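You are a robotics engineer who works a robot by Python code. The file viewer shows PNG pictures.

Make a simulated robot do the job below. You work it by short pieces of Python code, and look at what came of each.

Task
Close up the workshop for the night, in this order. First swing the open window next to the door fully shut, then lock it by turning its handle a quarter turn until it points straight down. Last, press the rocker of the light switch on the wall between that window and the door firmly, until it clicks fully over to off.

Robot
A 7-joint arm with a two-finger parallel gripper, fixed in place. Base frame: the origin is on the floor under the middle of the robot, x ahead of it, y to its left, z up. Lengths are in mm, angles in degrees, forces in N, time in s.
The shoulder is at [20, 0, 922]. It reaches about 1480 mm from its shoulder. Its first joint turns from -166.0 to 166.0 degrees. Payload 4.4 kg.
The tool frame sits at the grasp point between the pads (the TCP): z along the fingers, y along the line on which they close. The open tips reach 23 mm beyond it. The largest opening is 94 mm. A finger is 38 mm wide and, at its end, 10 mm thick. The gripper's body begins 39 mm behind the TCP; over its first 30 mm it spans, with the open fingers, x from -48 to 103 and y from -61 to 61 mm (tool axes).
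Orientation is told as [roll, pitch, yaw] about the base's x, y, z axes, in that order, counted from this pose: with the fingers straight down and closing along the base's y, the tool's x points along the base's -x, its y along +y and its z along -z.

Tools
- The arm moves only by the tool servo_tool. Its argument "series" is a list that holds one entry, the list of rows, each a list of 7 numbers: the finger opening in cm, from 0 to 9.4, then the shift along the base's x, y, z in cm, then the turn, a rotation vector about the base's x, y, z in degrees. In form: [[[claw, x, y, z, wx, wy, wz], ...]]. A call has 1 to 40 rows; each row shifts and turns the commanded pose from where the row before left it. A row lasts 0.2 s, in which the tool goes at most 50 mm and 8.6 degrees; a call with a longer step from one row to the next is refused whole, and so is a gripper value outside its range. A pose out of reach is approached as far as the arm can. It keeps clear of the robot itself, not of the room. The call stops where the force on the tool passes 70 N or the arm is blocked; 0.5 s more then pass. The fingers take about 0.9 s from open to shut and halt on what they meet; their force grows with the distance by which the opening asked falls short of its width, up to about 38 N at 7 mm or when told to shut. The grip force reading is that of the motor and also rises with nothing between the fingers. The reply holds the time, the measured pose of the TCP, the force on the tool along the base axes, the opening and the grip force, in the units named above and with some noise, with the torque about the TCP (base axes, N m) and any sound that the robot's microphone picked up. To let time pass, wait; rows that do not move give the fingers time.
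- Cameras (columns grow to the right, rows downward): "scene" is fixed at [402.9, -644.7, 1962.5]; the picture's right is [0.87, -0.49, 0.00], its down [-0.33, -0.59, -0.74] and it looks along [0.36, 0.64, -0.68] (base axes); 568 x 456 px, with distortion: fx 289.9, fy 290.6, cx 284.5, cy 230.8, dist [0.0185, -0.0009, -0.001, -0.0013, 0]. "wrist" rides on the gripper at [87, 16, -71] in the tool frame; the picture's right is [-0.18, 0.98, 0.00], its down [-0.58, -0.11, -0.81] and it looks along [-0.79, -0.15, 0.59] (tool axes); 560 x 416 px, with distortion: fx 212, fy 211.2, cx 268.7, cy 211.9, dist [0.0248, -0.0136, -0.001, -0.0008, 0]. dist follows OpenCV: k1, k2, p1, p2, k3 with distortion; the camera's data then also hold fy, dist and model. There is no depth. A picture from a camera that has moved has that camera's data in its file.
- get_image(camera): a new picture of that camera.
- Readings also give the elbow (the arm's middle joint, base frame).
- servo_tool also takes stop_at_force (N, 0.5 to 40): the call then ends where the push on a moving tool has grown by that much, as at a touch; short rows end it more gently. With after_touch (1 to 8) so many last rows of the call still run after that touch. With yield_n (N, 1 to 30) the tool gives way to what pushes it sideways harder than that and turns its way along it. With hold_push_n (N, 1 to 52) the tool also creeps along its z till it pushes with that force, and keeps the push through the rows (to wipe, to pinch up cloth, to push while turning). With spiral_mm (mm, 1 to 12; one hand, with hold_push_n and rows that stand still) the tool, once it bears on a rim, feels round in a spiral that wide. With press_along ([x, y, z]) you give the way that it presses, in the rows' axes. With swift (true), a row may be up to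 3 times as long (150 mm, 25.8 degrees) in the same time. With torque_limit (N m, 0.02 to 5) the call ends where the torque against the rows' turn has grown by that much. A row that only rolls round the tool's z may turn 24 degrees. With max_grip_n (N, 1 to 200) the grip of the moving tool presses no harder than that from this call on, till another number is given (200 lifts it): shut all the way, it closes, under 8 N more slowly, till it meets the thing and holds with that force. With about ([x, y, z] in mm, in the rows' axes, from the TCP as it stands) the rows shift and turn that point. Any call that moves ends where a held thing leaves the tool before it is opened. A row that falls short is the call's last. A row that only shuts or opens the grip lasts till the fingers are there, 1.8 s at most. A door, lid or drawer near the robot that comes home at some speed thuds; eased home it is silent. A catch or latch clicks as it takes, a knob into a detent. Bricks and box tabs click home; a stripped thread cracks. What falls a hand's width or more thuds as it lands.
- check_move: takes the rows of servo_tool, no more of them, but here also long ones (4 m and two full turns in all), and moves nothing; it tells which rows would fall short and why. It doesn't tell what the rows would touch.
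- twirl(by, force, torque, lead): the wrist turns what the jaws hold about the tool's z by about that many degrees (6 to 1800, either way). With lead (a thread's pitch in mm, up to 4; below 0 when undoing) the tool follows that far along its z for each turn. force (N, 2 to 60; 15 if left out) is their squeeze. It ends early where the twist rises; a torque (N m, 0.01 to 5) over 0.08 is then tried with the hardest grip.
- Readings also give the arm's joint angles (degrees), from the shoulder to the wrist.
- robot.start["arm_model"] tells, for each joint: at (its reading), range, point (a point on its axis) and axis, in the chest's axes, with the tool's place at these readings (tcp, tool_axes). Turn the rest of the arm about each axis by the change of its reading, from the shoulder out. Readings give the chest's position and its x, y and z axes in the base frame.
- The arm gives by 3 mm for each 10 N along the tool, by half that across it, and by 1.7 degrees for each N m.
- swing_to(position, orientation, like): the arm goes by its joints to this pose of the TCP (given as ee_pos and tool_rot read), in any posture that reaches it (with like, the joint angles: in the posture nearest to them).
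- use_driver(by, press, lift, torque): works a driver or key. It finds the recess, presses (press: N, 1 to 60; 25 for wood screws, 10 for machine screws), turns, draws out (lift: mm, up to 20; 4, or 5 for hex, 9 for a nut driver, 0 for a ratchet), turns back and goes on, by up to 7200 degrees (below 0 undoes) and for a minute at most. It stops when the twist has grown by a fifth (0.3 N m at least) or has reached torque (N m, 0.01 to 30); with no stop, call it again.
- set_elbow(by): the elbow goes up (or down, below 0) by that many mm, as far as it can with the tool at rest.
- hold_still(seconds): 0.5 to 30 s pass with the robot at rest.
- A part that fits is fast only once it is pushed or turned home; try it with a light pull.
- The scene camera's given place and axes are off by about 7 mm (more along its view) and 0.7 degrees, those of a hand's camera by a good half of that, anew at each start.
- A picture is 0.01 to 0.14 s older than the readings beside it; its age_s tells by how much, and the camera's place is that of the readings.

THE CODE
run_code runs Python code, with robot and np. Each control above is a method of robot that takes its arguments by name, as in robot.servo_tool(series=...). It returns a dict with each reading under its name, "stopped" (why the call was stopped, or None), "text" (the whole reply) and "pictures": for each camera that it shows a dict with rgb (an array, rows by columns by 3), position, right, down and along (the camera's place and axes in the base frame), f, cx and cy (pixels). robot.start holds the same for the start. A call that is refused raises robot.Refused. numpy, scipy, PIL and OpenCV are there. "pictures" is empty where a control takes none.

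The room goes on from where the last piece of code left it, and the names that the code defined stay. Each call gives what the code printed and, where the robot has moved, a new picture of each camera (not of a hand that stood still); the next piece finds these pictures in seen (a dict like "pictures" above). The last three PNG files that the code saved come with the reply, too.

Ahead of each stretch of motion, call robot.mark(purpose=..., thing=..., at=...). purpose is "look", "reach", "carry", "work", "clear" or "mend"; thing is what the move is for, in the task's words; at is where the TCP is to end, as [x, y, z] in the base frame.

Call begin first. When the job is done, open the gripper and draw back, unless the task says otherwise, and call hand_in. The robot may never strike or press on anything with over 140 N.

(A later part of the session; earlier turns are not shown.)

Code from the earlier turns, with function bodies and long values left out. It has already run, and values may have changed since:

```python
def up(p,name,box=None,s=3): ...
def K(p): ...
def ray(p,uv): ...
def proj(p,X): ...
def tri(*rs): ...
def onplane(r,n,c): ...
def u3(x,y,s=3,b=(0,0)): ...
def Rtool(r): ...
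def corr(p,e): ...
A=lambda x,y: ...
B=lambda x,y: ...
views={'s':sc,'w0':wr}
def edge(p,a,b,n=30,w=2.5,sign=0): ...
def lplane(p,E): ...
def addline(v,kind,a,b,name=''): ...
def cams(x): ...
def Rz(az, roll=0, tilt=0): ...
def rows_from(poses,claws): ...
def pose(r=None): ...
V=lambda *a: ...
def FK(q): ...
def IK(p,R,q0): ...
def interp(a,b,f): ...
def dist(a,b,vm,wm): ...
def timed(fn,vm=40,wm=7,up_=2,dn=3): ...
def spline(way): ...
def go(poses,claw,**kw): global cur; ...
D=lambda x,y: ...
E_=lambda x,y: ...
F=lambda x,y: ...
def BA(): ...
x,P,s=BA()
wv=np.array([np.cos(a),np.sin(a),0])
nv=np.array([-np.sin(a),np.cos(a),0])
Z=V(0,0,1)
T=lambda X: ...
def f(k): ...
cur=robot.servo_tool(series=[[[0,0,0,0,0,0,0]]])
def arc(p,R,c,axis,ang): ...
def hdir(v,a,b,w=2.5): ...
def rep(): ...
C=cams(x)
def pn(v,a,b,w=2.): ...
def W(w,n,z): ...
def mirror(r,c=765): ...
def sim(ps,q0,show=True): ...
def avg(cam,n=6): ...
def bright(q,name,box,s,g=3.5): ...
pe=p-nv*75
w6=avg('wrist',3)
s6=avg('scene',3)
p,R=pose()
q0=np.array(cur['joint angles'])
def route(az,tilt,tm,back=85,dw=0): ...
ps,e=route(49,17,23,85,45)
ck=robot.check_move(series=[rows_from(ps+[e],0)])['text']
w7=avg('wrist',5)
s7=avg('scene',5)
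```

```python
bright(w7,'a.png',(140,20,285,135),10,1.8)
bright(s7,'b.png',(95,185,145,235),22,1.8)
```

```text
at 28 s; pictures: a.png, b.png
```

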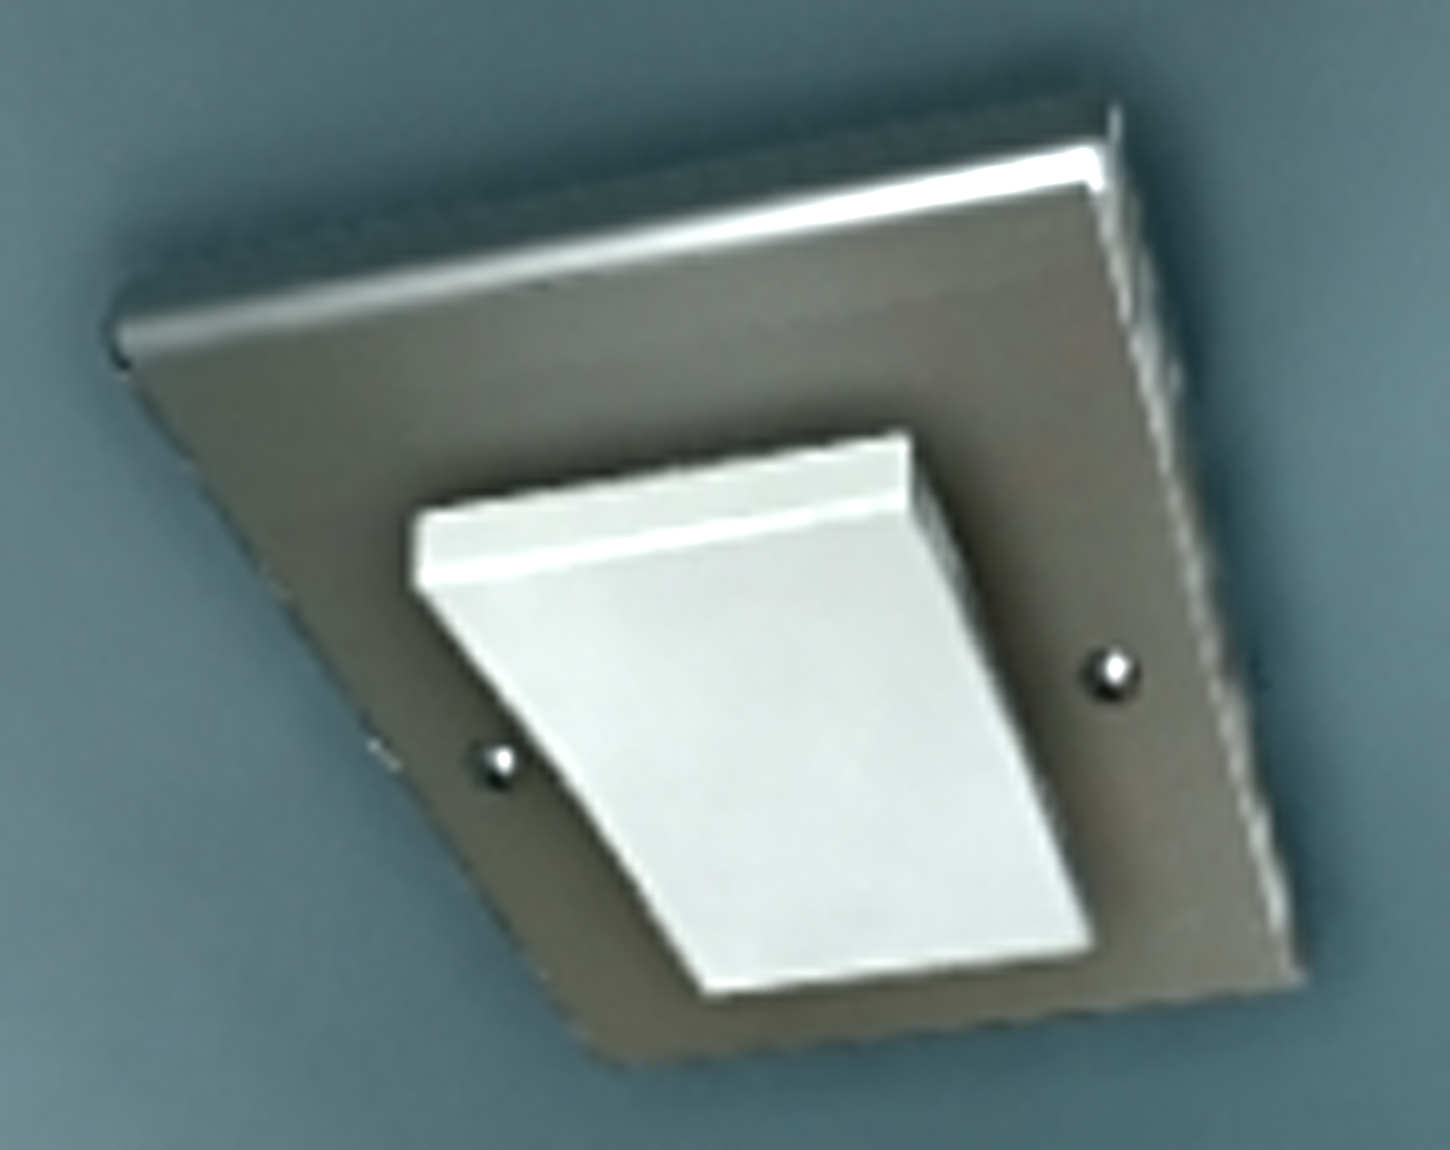

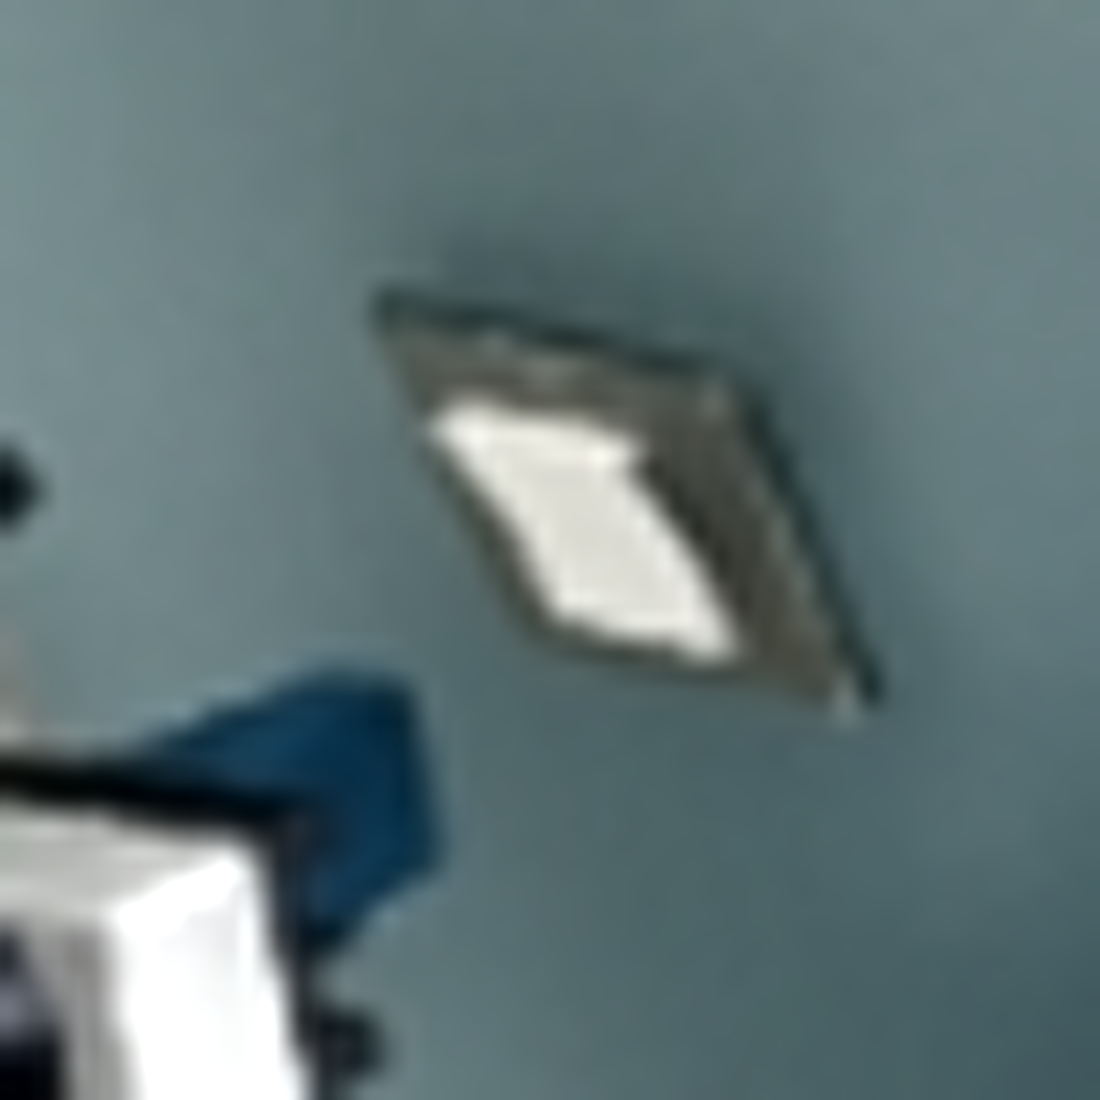

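```python
views['w7']=w7;C=cams(x)
a7=lambda x,y:u3(x,y,10,(140,20));b7=lambda x,y:u3(x,y,22,(95,185))
wn=lambda X:V(X@wv,X@nv,X[2])
for nm,q1,q2 in [('TL',(415,585),(428,428)),('TR',(908,505),(622,470)),('TRbase',(908,432),(645,440)),('BL',(705,997),(560,620)),('BR',(1093,946),(742,660)),('plate TR',(1097,165),(712,395)),('plate BR',(1297,980),(843,712)),('plate TL',(115,345),(372,320))]:
    X,e_=tri(ray(C['w7'],a7(*q1)),ray(C['s'],b7(*q2)));o,d=ray(C['w7'],a7(*q1));print(nm,wn(X),e_,wn(o+d*((X-o)@d)))
for n_ in (622,626,630):
    a_,b_=[wn(onplane(ray(C['w7'],a7(*q)),nv,n_)) for q in [(497,767),(1111,674)]];print(n_,a_,b_,np.linalg.norm(a_-b_))
    print('   top',[wn(onplane(ray(C['w7'],a7(*q)),nv,n_-8)) for q in [(415,585),(908,505)]],'bot',[wn(onplane(ray(C['w7'],a7(*q)),nv,n_-2)) for q in [(705,997),(1093,946)]])
p,R=pose()
print('tip',wn(p+R@[19,0,23]),proj(C['w7'],p+R@[19,0,23])*3+1,(proj(C['s'],[p+R@[19,10,23],p+R@[-19,10,23],p+R@[19,-10,23]])-[95,185]+.5)*22)
```

```text
TL [-271.69  631.26 1167.16] [0.2, 0.2] [-271.75  631.34 1167.31]
TR [-228.42  633.25 1165.46] [0.6, 0.6] [-228.56  633.54 1165.93]
TRbase [-229.    641.36 1166.33] [0.0, 0.0] [-229.    641.35 1166.32]
BL [-273.66  641.18 1109.22] [0.5, 0.5] [-273.65  640.86 1108.89]
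BR [-228.25  640.29 1110.41] [0.2, 0.2] [-228.24  640.16 1110.28]
plate TR [-208.33  642.88 1181.74] [0.6, 0.6] [-208.5   643.13 1182.21]
plate BR [-207.32  640.31 1101.82] [0.0, 0.0] [-207.32  640.31 1101.82]
plate TL [-293.55  647.24 1178.9 ] [0.9, 0.9] [-294.01  647.39 1179.66]
622 [-268.8   622.   1156.98] [-213.    622.   1157.61] 55.80115433566601
   top [array([-261.26,  614.  , 1180.01]), array([-221.95,  614.  , 1180.21])] bot [array([-261.5 ,  620.  , 1130.32]), array([-221.72,  620.  , 1130.91])]
626 [-271.29  626.   1153.61] [-214.05  626.   1154.25] 57.236034328773094
   top [array([-263.68,  618.  , 1177.08]), array([-223.31,  618.  , 1177.29])] bot [array([-263.83,  624.  , 1126.21]), array([-223.02,  624.  , 1126.82])]
630 [-273.78  630.   1150.24] [-215.11  630.   1150.9 ] 58.6709143218801
   top [array([-266.1 ,  622.  , 1174.15]), array([-224.66,  622.  , 1174.37])] bot [array([-266.16,  628.  , 1122.1 ]), array([-224.31,  628.  , 1122.73])]
tip [-194.19  534.33 1197.85] [[778.33 434.12]] [[400.62 675.35]
 [436.76 863.01]
 [303.93 659.71]]
at 28 s; pictures: none, as the robot has not moved
```

```python
Re=Rz(47,90,17);off=Re@[19,0,23]
p,R=pose()
pre=W(-248,606,1161)-off;fin=W(-248,642,1161)-off
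ps=timed(spline([(p,R),(W(-238,580,1168)-off,Re),(pre,Re)]),vm=25,up_=1,dn=2)
ck=robot.check_move(series=[rows_from(ps+[(fin,Re)],0)])['text'];print(ck)
if 'every row' in ck:
    robot.mark(purpose='reach',thing='rocker of the light switch',at=pre.tolist())
    go(ps,0);rep()
w8=avg('wrist',4);s8=avg('scene',4)
bright(w8,'a.png',(130,20,400,260),5,1.8);bright(s8,'b.png',(95,185,145,235),22,1.8)
```

```text
every row is in reach
t: 30.0
ee_pos: [233.9, 582.1, 1148.4]
tool_rot: [0.1, 73.2, -132.7]
wrist_force: [0.3, -1.1, -0.7]
ft_torque: [0.04, 0.01, 0.0]
finger_gap: 0.1
grasp_force: 28.4
joint angles: [-77.9, -57.3, 77.5, 93.4, 82.8, -29.7, 108.1]
elbow: [-6.1, -119.7, 1404.1]
joints allow a turn about the tool's z of: [80.0, -150.0]
chest position: [-0.0, 0.3, 922.2]
chest axes: [[1.0, 0.0, 0.0], [0.0, 1.0, 0.0], [0.0, 0.0, 1.0]]
w,n,z [-245.31  577.38 1148.4 ] F [ 0.99 -0.57 -0.7 ] Ftool [-0.84  0.97 -0.38] Ttool [0.01 0.02 0.03]
at 30 s; pictures: scene, wrist, a.png, b.png
```

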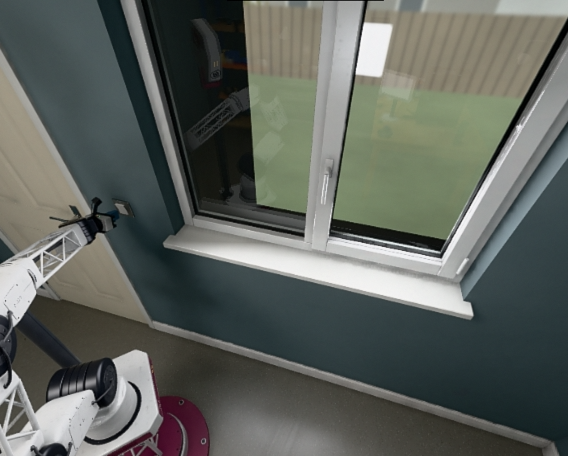

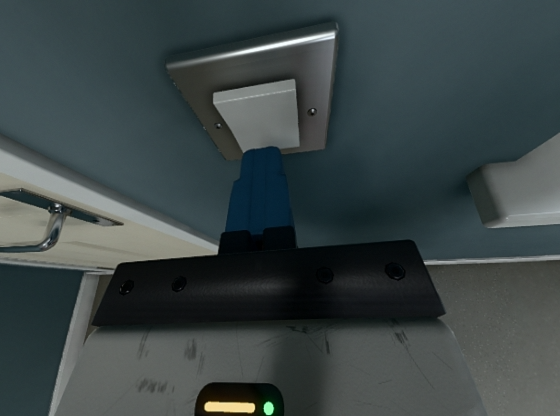

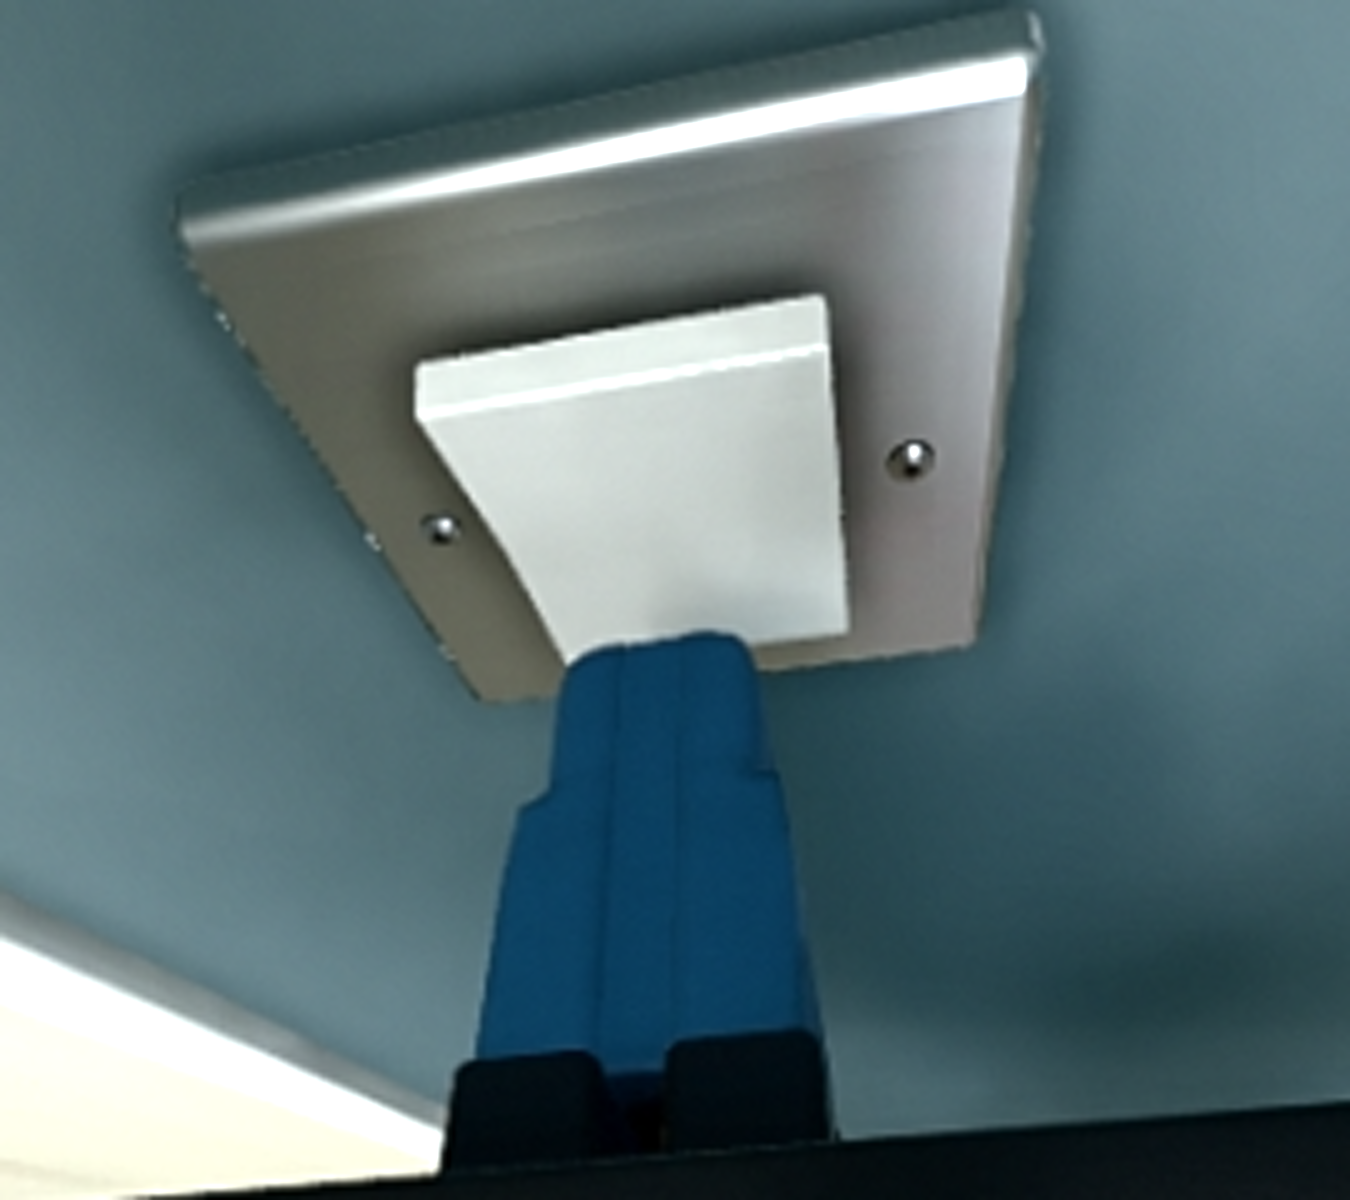

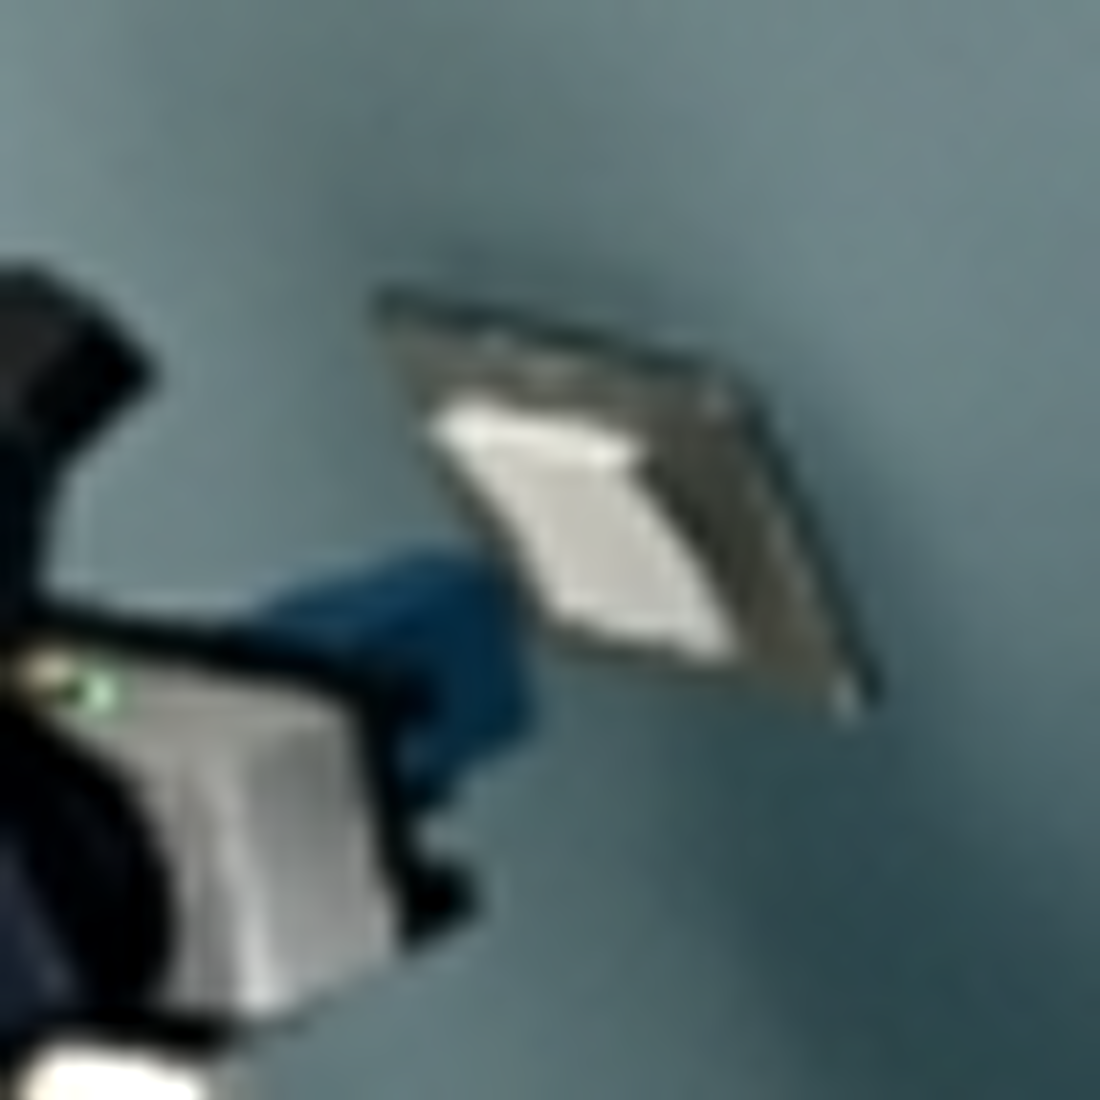

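```python
views['w8']=w8;C=cams(x)
a8=lambda x,y:u3(x,y,5,(130,20))
RK={}
for nm,q1,q2 in [('TL',(415,585),(417,418)),('TR',(908,505),(828,347)),('TRbase',(908,432),(824,293)),('BR',(1093,946),(848,632)),('sL',(497,767),(440,530)),('sR',(1111,674),(910,460))]:
    X,e_=tri(ray(C['w7'],a7(*q1)),ray(C['w8'],a8(*q2)));RK[nm]=X;print(nm,wn(X),e_)
p,R=pose();print('tip',wn(p+R@[19,0,23]))
```

```text
TL [-273.53  633.87 1165.19] [0.3, 0.3]
TR [-227.8   631.3  1167.57] [0.0, 0.0]
TRbase [-227.77  637.34 1168.91] [0.2, 0.2]
BR [-227.58  637.02 1112.95] [0.5, 0.5]
sL [-282.62  643.3  1138.55] [0.5, 0.5]
sR [-218.35  641.36 1140.84] [0.4, 0.4]
tip [-246.33  604.87 1159.94]
at 30 s; pictures: none, as the robot has not moved
```

```python
p,R=pose()
ds=[0,5,10,15,20,24]+list(np.arange(26.5,48,2.5))
ps=[(p+nv*d+(-2.5*wv-1*Z)*min(1,d/20),R) for d in ds]
robot.mark(purpose='work',thing='rocker of the light switch',at=(p+nv*34-2.5*wv-Z).tolist())
go(ps,0,stop_at_force=16);rep()
p,R=pose();print('tip',wn(p+R@[19,0,23]))
w9=avg('wrist',3);s9=avg('scene',3)
bright(w9,'a.png',(130,20,400,260),5,2.2);bright(s9,'b.png',(95,185,145,235),22,2.2)
```

```text
t: 32.5
ee_pos: [252.3, 607.0, 1147.6]
tool_rot: [0.2, 73.2, -132.7]
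wrist_force: [-0.5, 0.1, 0.7]
ft_torque: [0.01, 0.0, -0.04]
finger_gap: 0.1
grasp_force: 28.9
joint angles: [-76.4, -54.8, 78.7, 89.9, 81.2, -28.4, 109.2]
elbow: [-3.1, -92.5, 1403.1]
joints allow a turn about the tool's z of: [80.0, -130.0]
chest position: [-0.0, 0.3, 922.2]
chest axes: [[1.0, 0.0, 0.0], [0.0, 1.0, 0.0], [0.0, 0.0, 1.0]]
heard: click
stopped in row 10: the force on the tool changed by as much as was asked; the commanded pose now lies on the row's line, as far along as the tool got
w,n,z [-249.86  608.01 1147.6 ] F [-0.42 -0.28  0.7 ] Ftool [ 0.59 -0.43 -0.46] Ttool [-0.04  0.01  0.02]
tip [-250.84  635.5  1159.14]
at 32 s; pictures: scene, wrist, a.png, b.png
```

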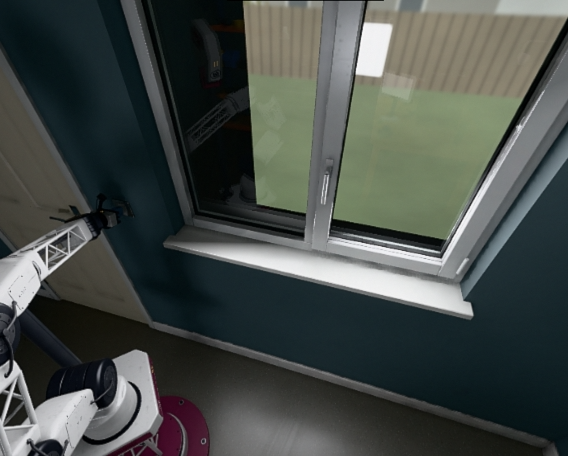

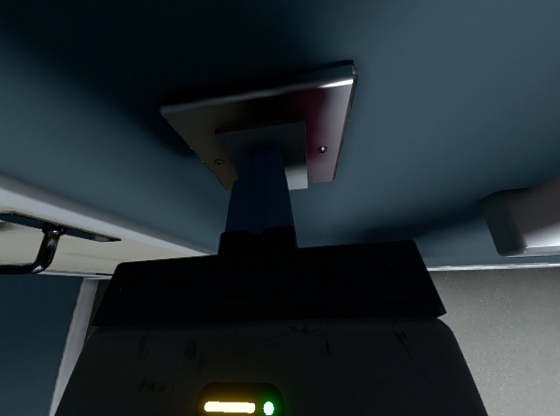

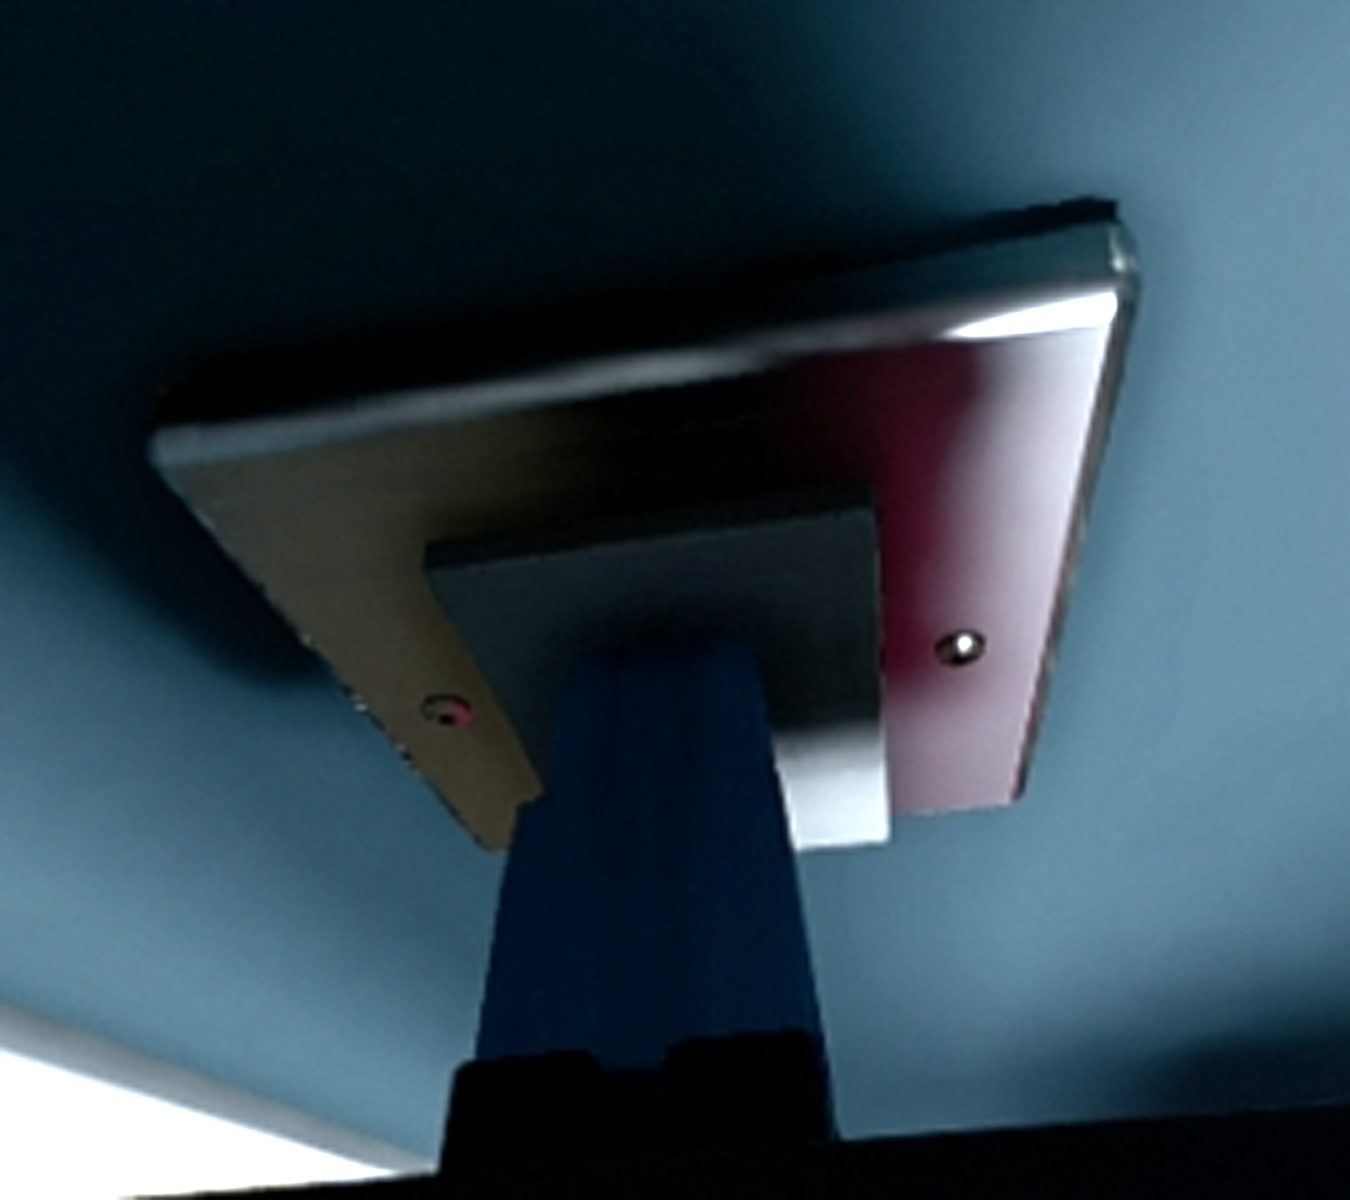

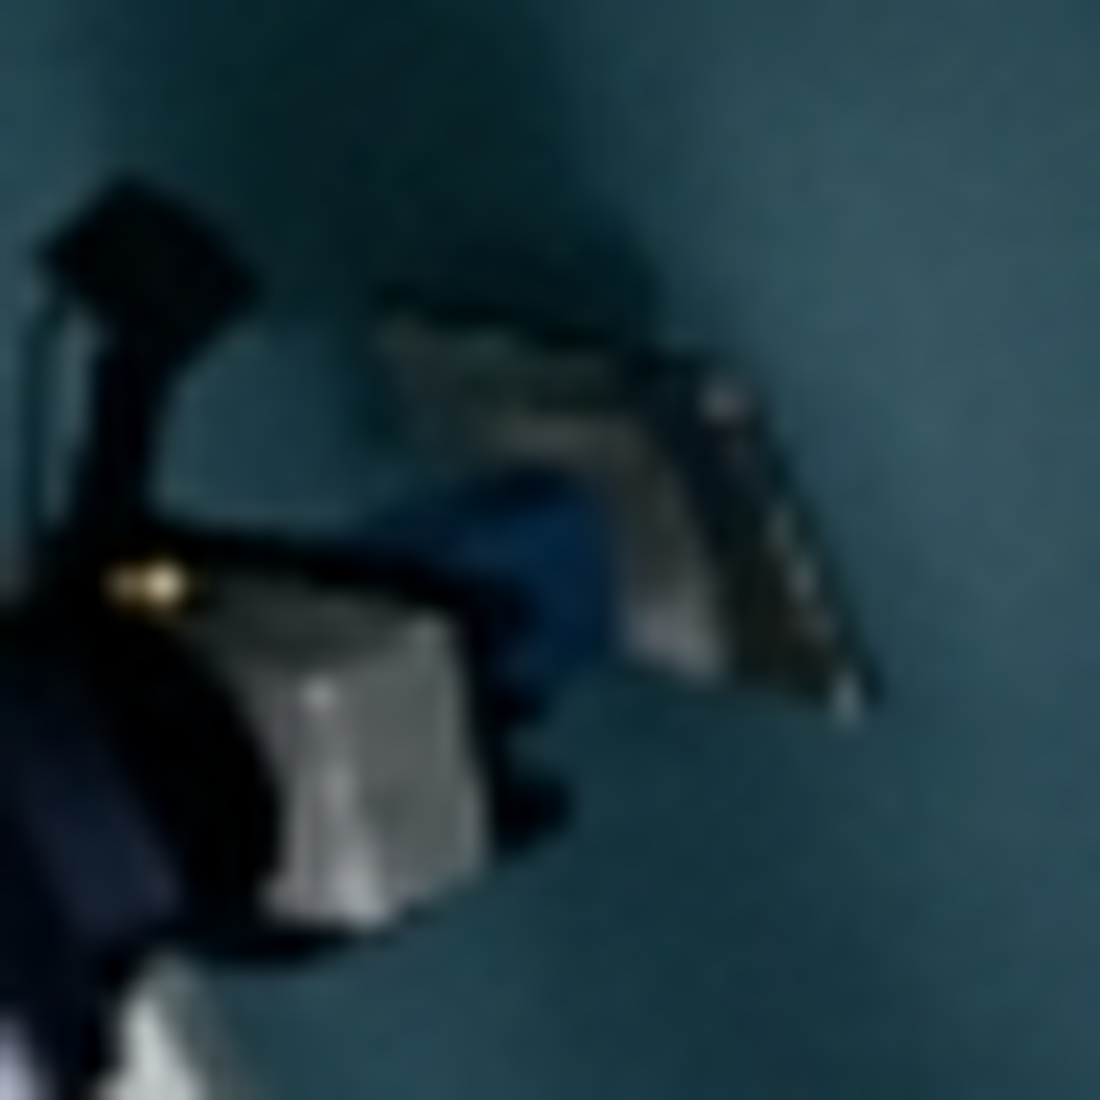

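```python
p,R=pose()
pe=W(-180,495,1190)
ps=timed(spline([(p,R),(W(-240,565,1156),R),(pe,R)]),vm=32,up_=1,dn=2)
cl=[0]+[9.4]*(len(ps)-2)
ck=robot.check_move(series=[rows_from(ps,cl)])['text'];print(ck,len(ps))
if 'every row' in ck:
    robot.mark(purpose='clear',thing='light switch',at=pe.tolist())
    go(ps,cl);rep()
w10=avg('wrist',5);s10=avg('scene',5)
bright(w10,'a.png',(130,20,285,145),9,2.5);bright(s10,'b.png',(0,0,568,456),3,1.3)
views['s10']=s10;C=cams(x)
print('sash',hdir('s10',u3(330,775,8,(290,140)),u3(1190,945,8,(290,140)),1.5),'wall',x[12])
a_,b_=[wn(onplane(ray(C['s10'],u3(*q)),nv,668)) for q in [(981,524),(970,610)]];print(a_,b_,np.degrees(np.arctan2(b_[0]-a_[0],a_[2]-b_[2])))
```

```text
every row is in reach 8
t: 34.1
ee_pos: [220.8, 477.8, 1190.4]
tool_rot: [0.4, 73.0, -132.8]
wrist_force: [-0.6, -0.7, -0.1]
ft_torque: [-0.04, 0.03, 0.0]
finger_gap: 93.7
grasp_force: 0.0
joint angles: [-76.4, -63.6, 66.1, 107.4, 89.1, -28.3, 100.4]
elbow: [-37.9, -229.6, 1408.5]
joints allow a turn about the tool's z of: [90.0, -300.0]
chest position: [-0.0, 0.3, 922.2]
chest axes: [[1.0, 0.0, 0.0], [0.0, 1.0, 0.0], [0.0, 0.0, 1.0]]
w,n,z [-180.95  494.27 1190.4 ] F [ 0.07 -0.92 -0.1 ] Ftool [-0.36  0.04 -0.85] Ttool [-0.   -0.05 -0.01]
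sash (-44.82, np.float64(0.11)) wall -44.91045694267946
[ 646.96  668.   1463.95] [ 646.67  668.   1349.01] -0.1437537192397346
at 34 s; pictures: scene, wrist, a.png, b.png
```

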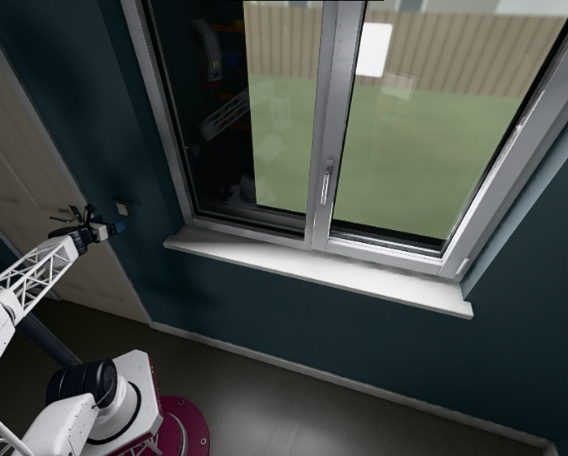

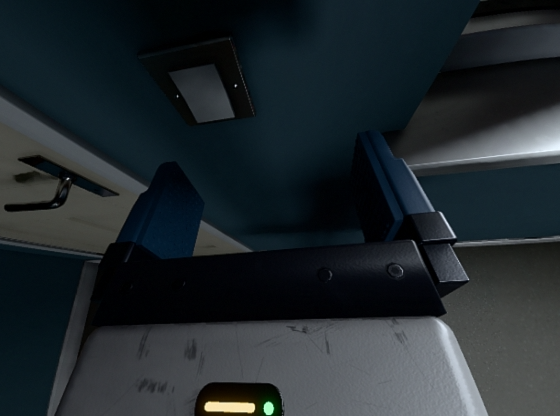

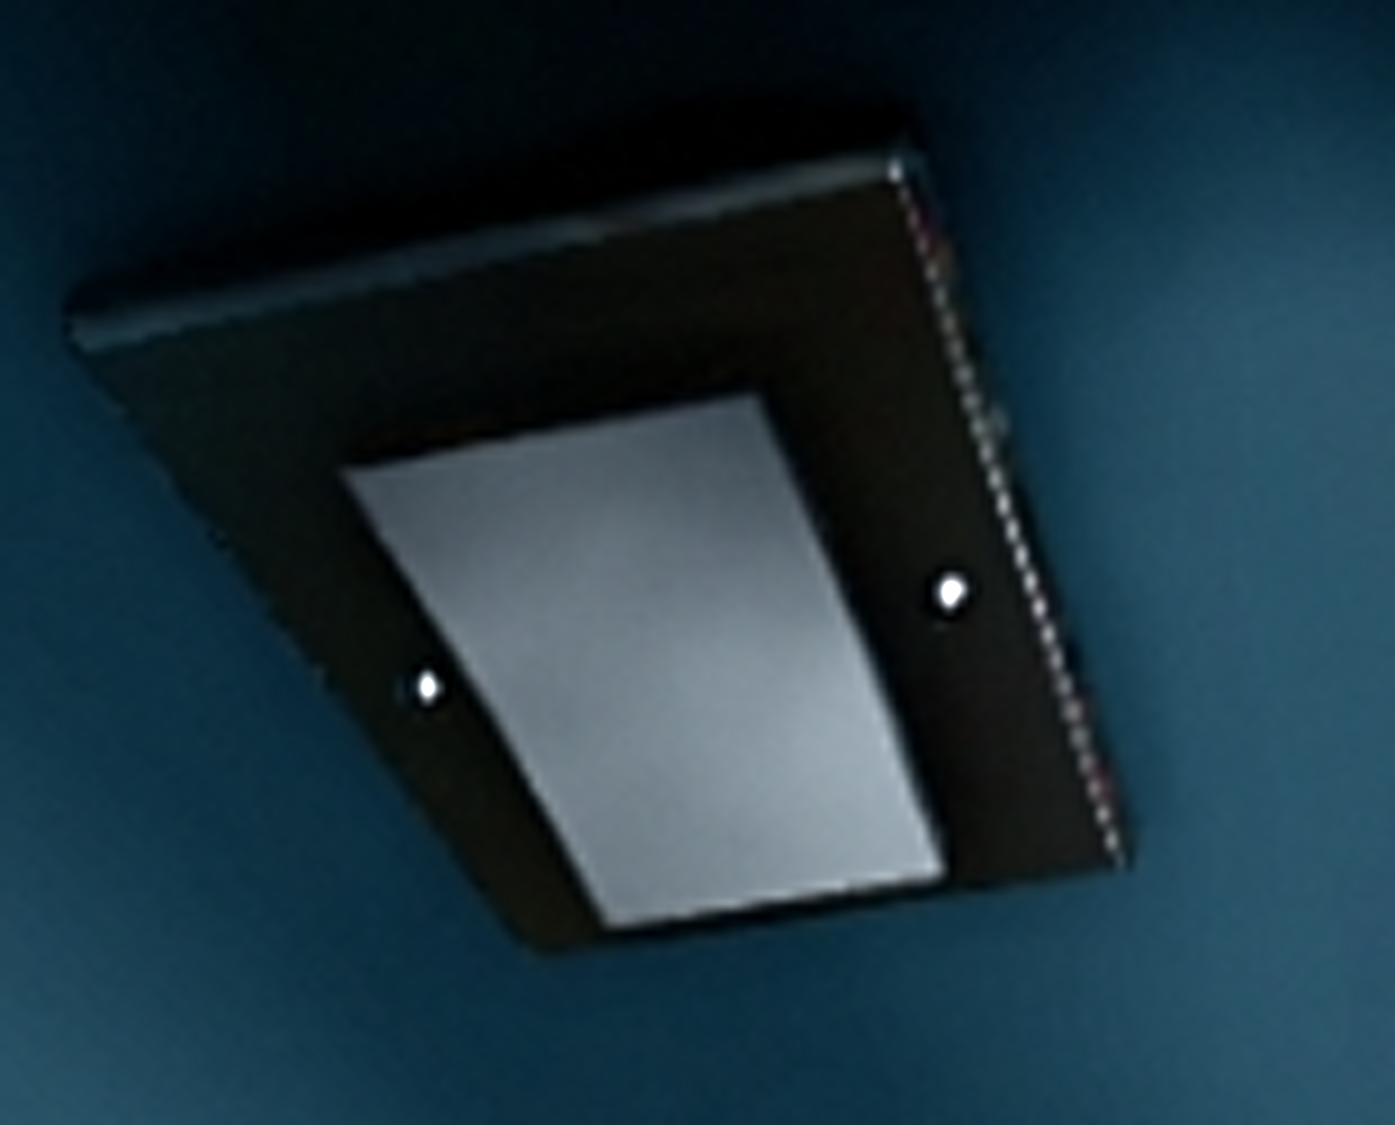

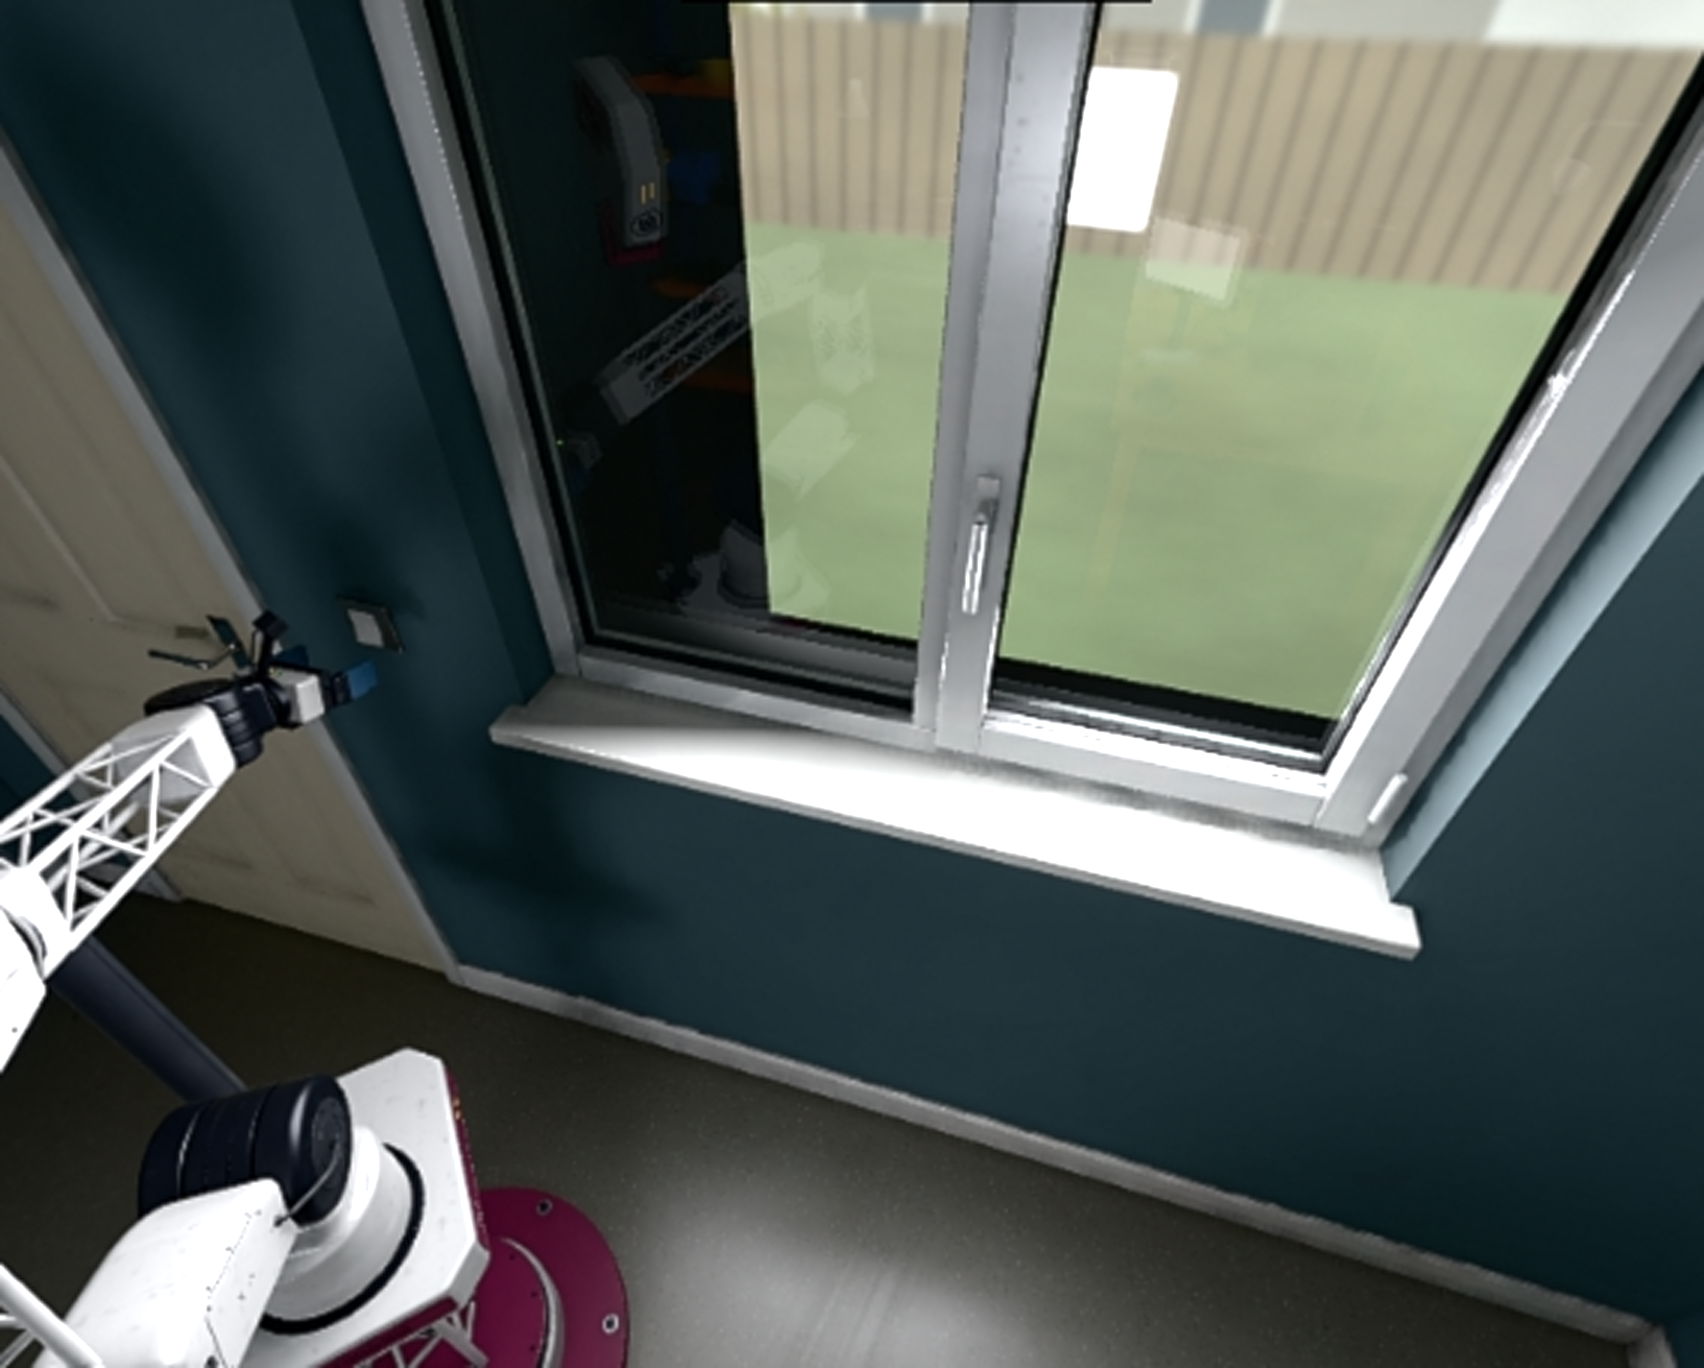

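Request:
hand_in()

```text
Handed in.
```

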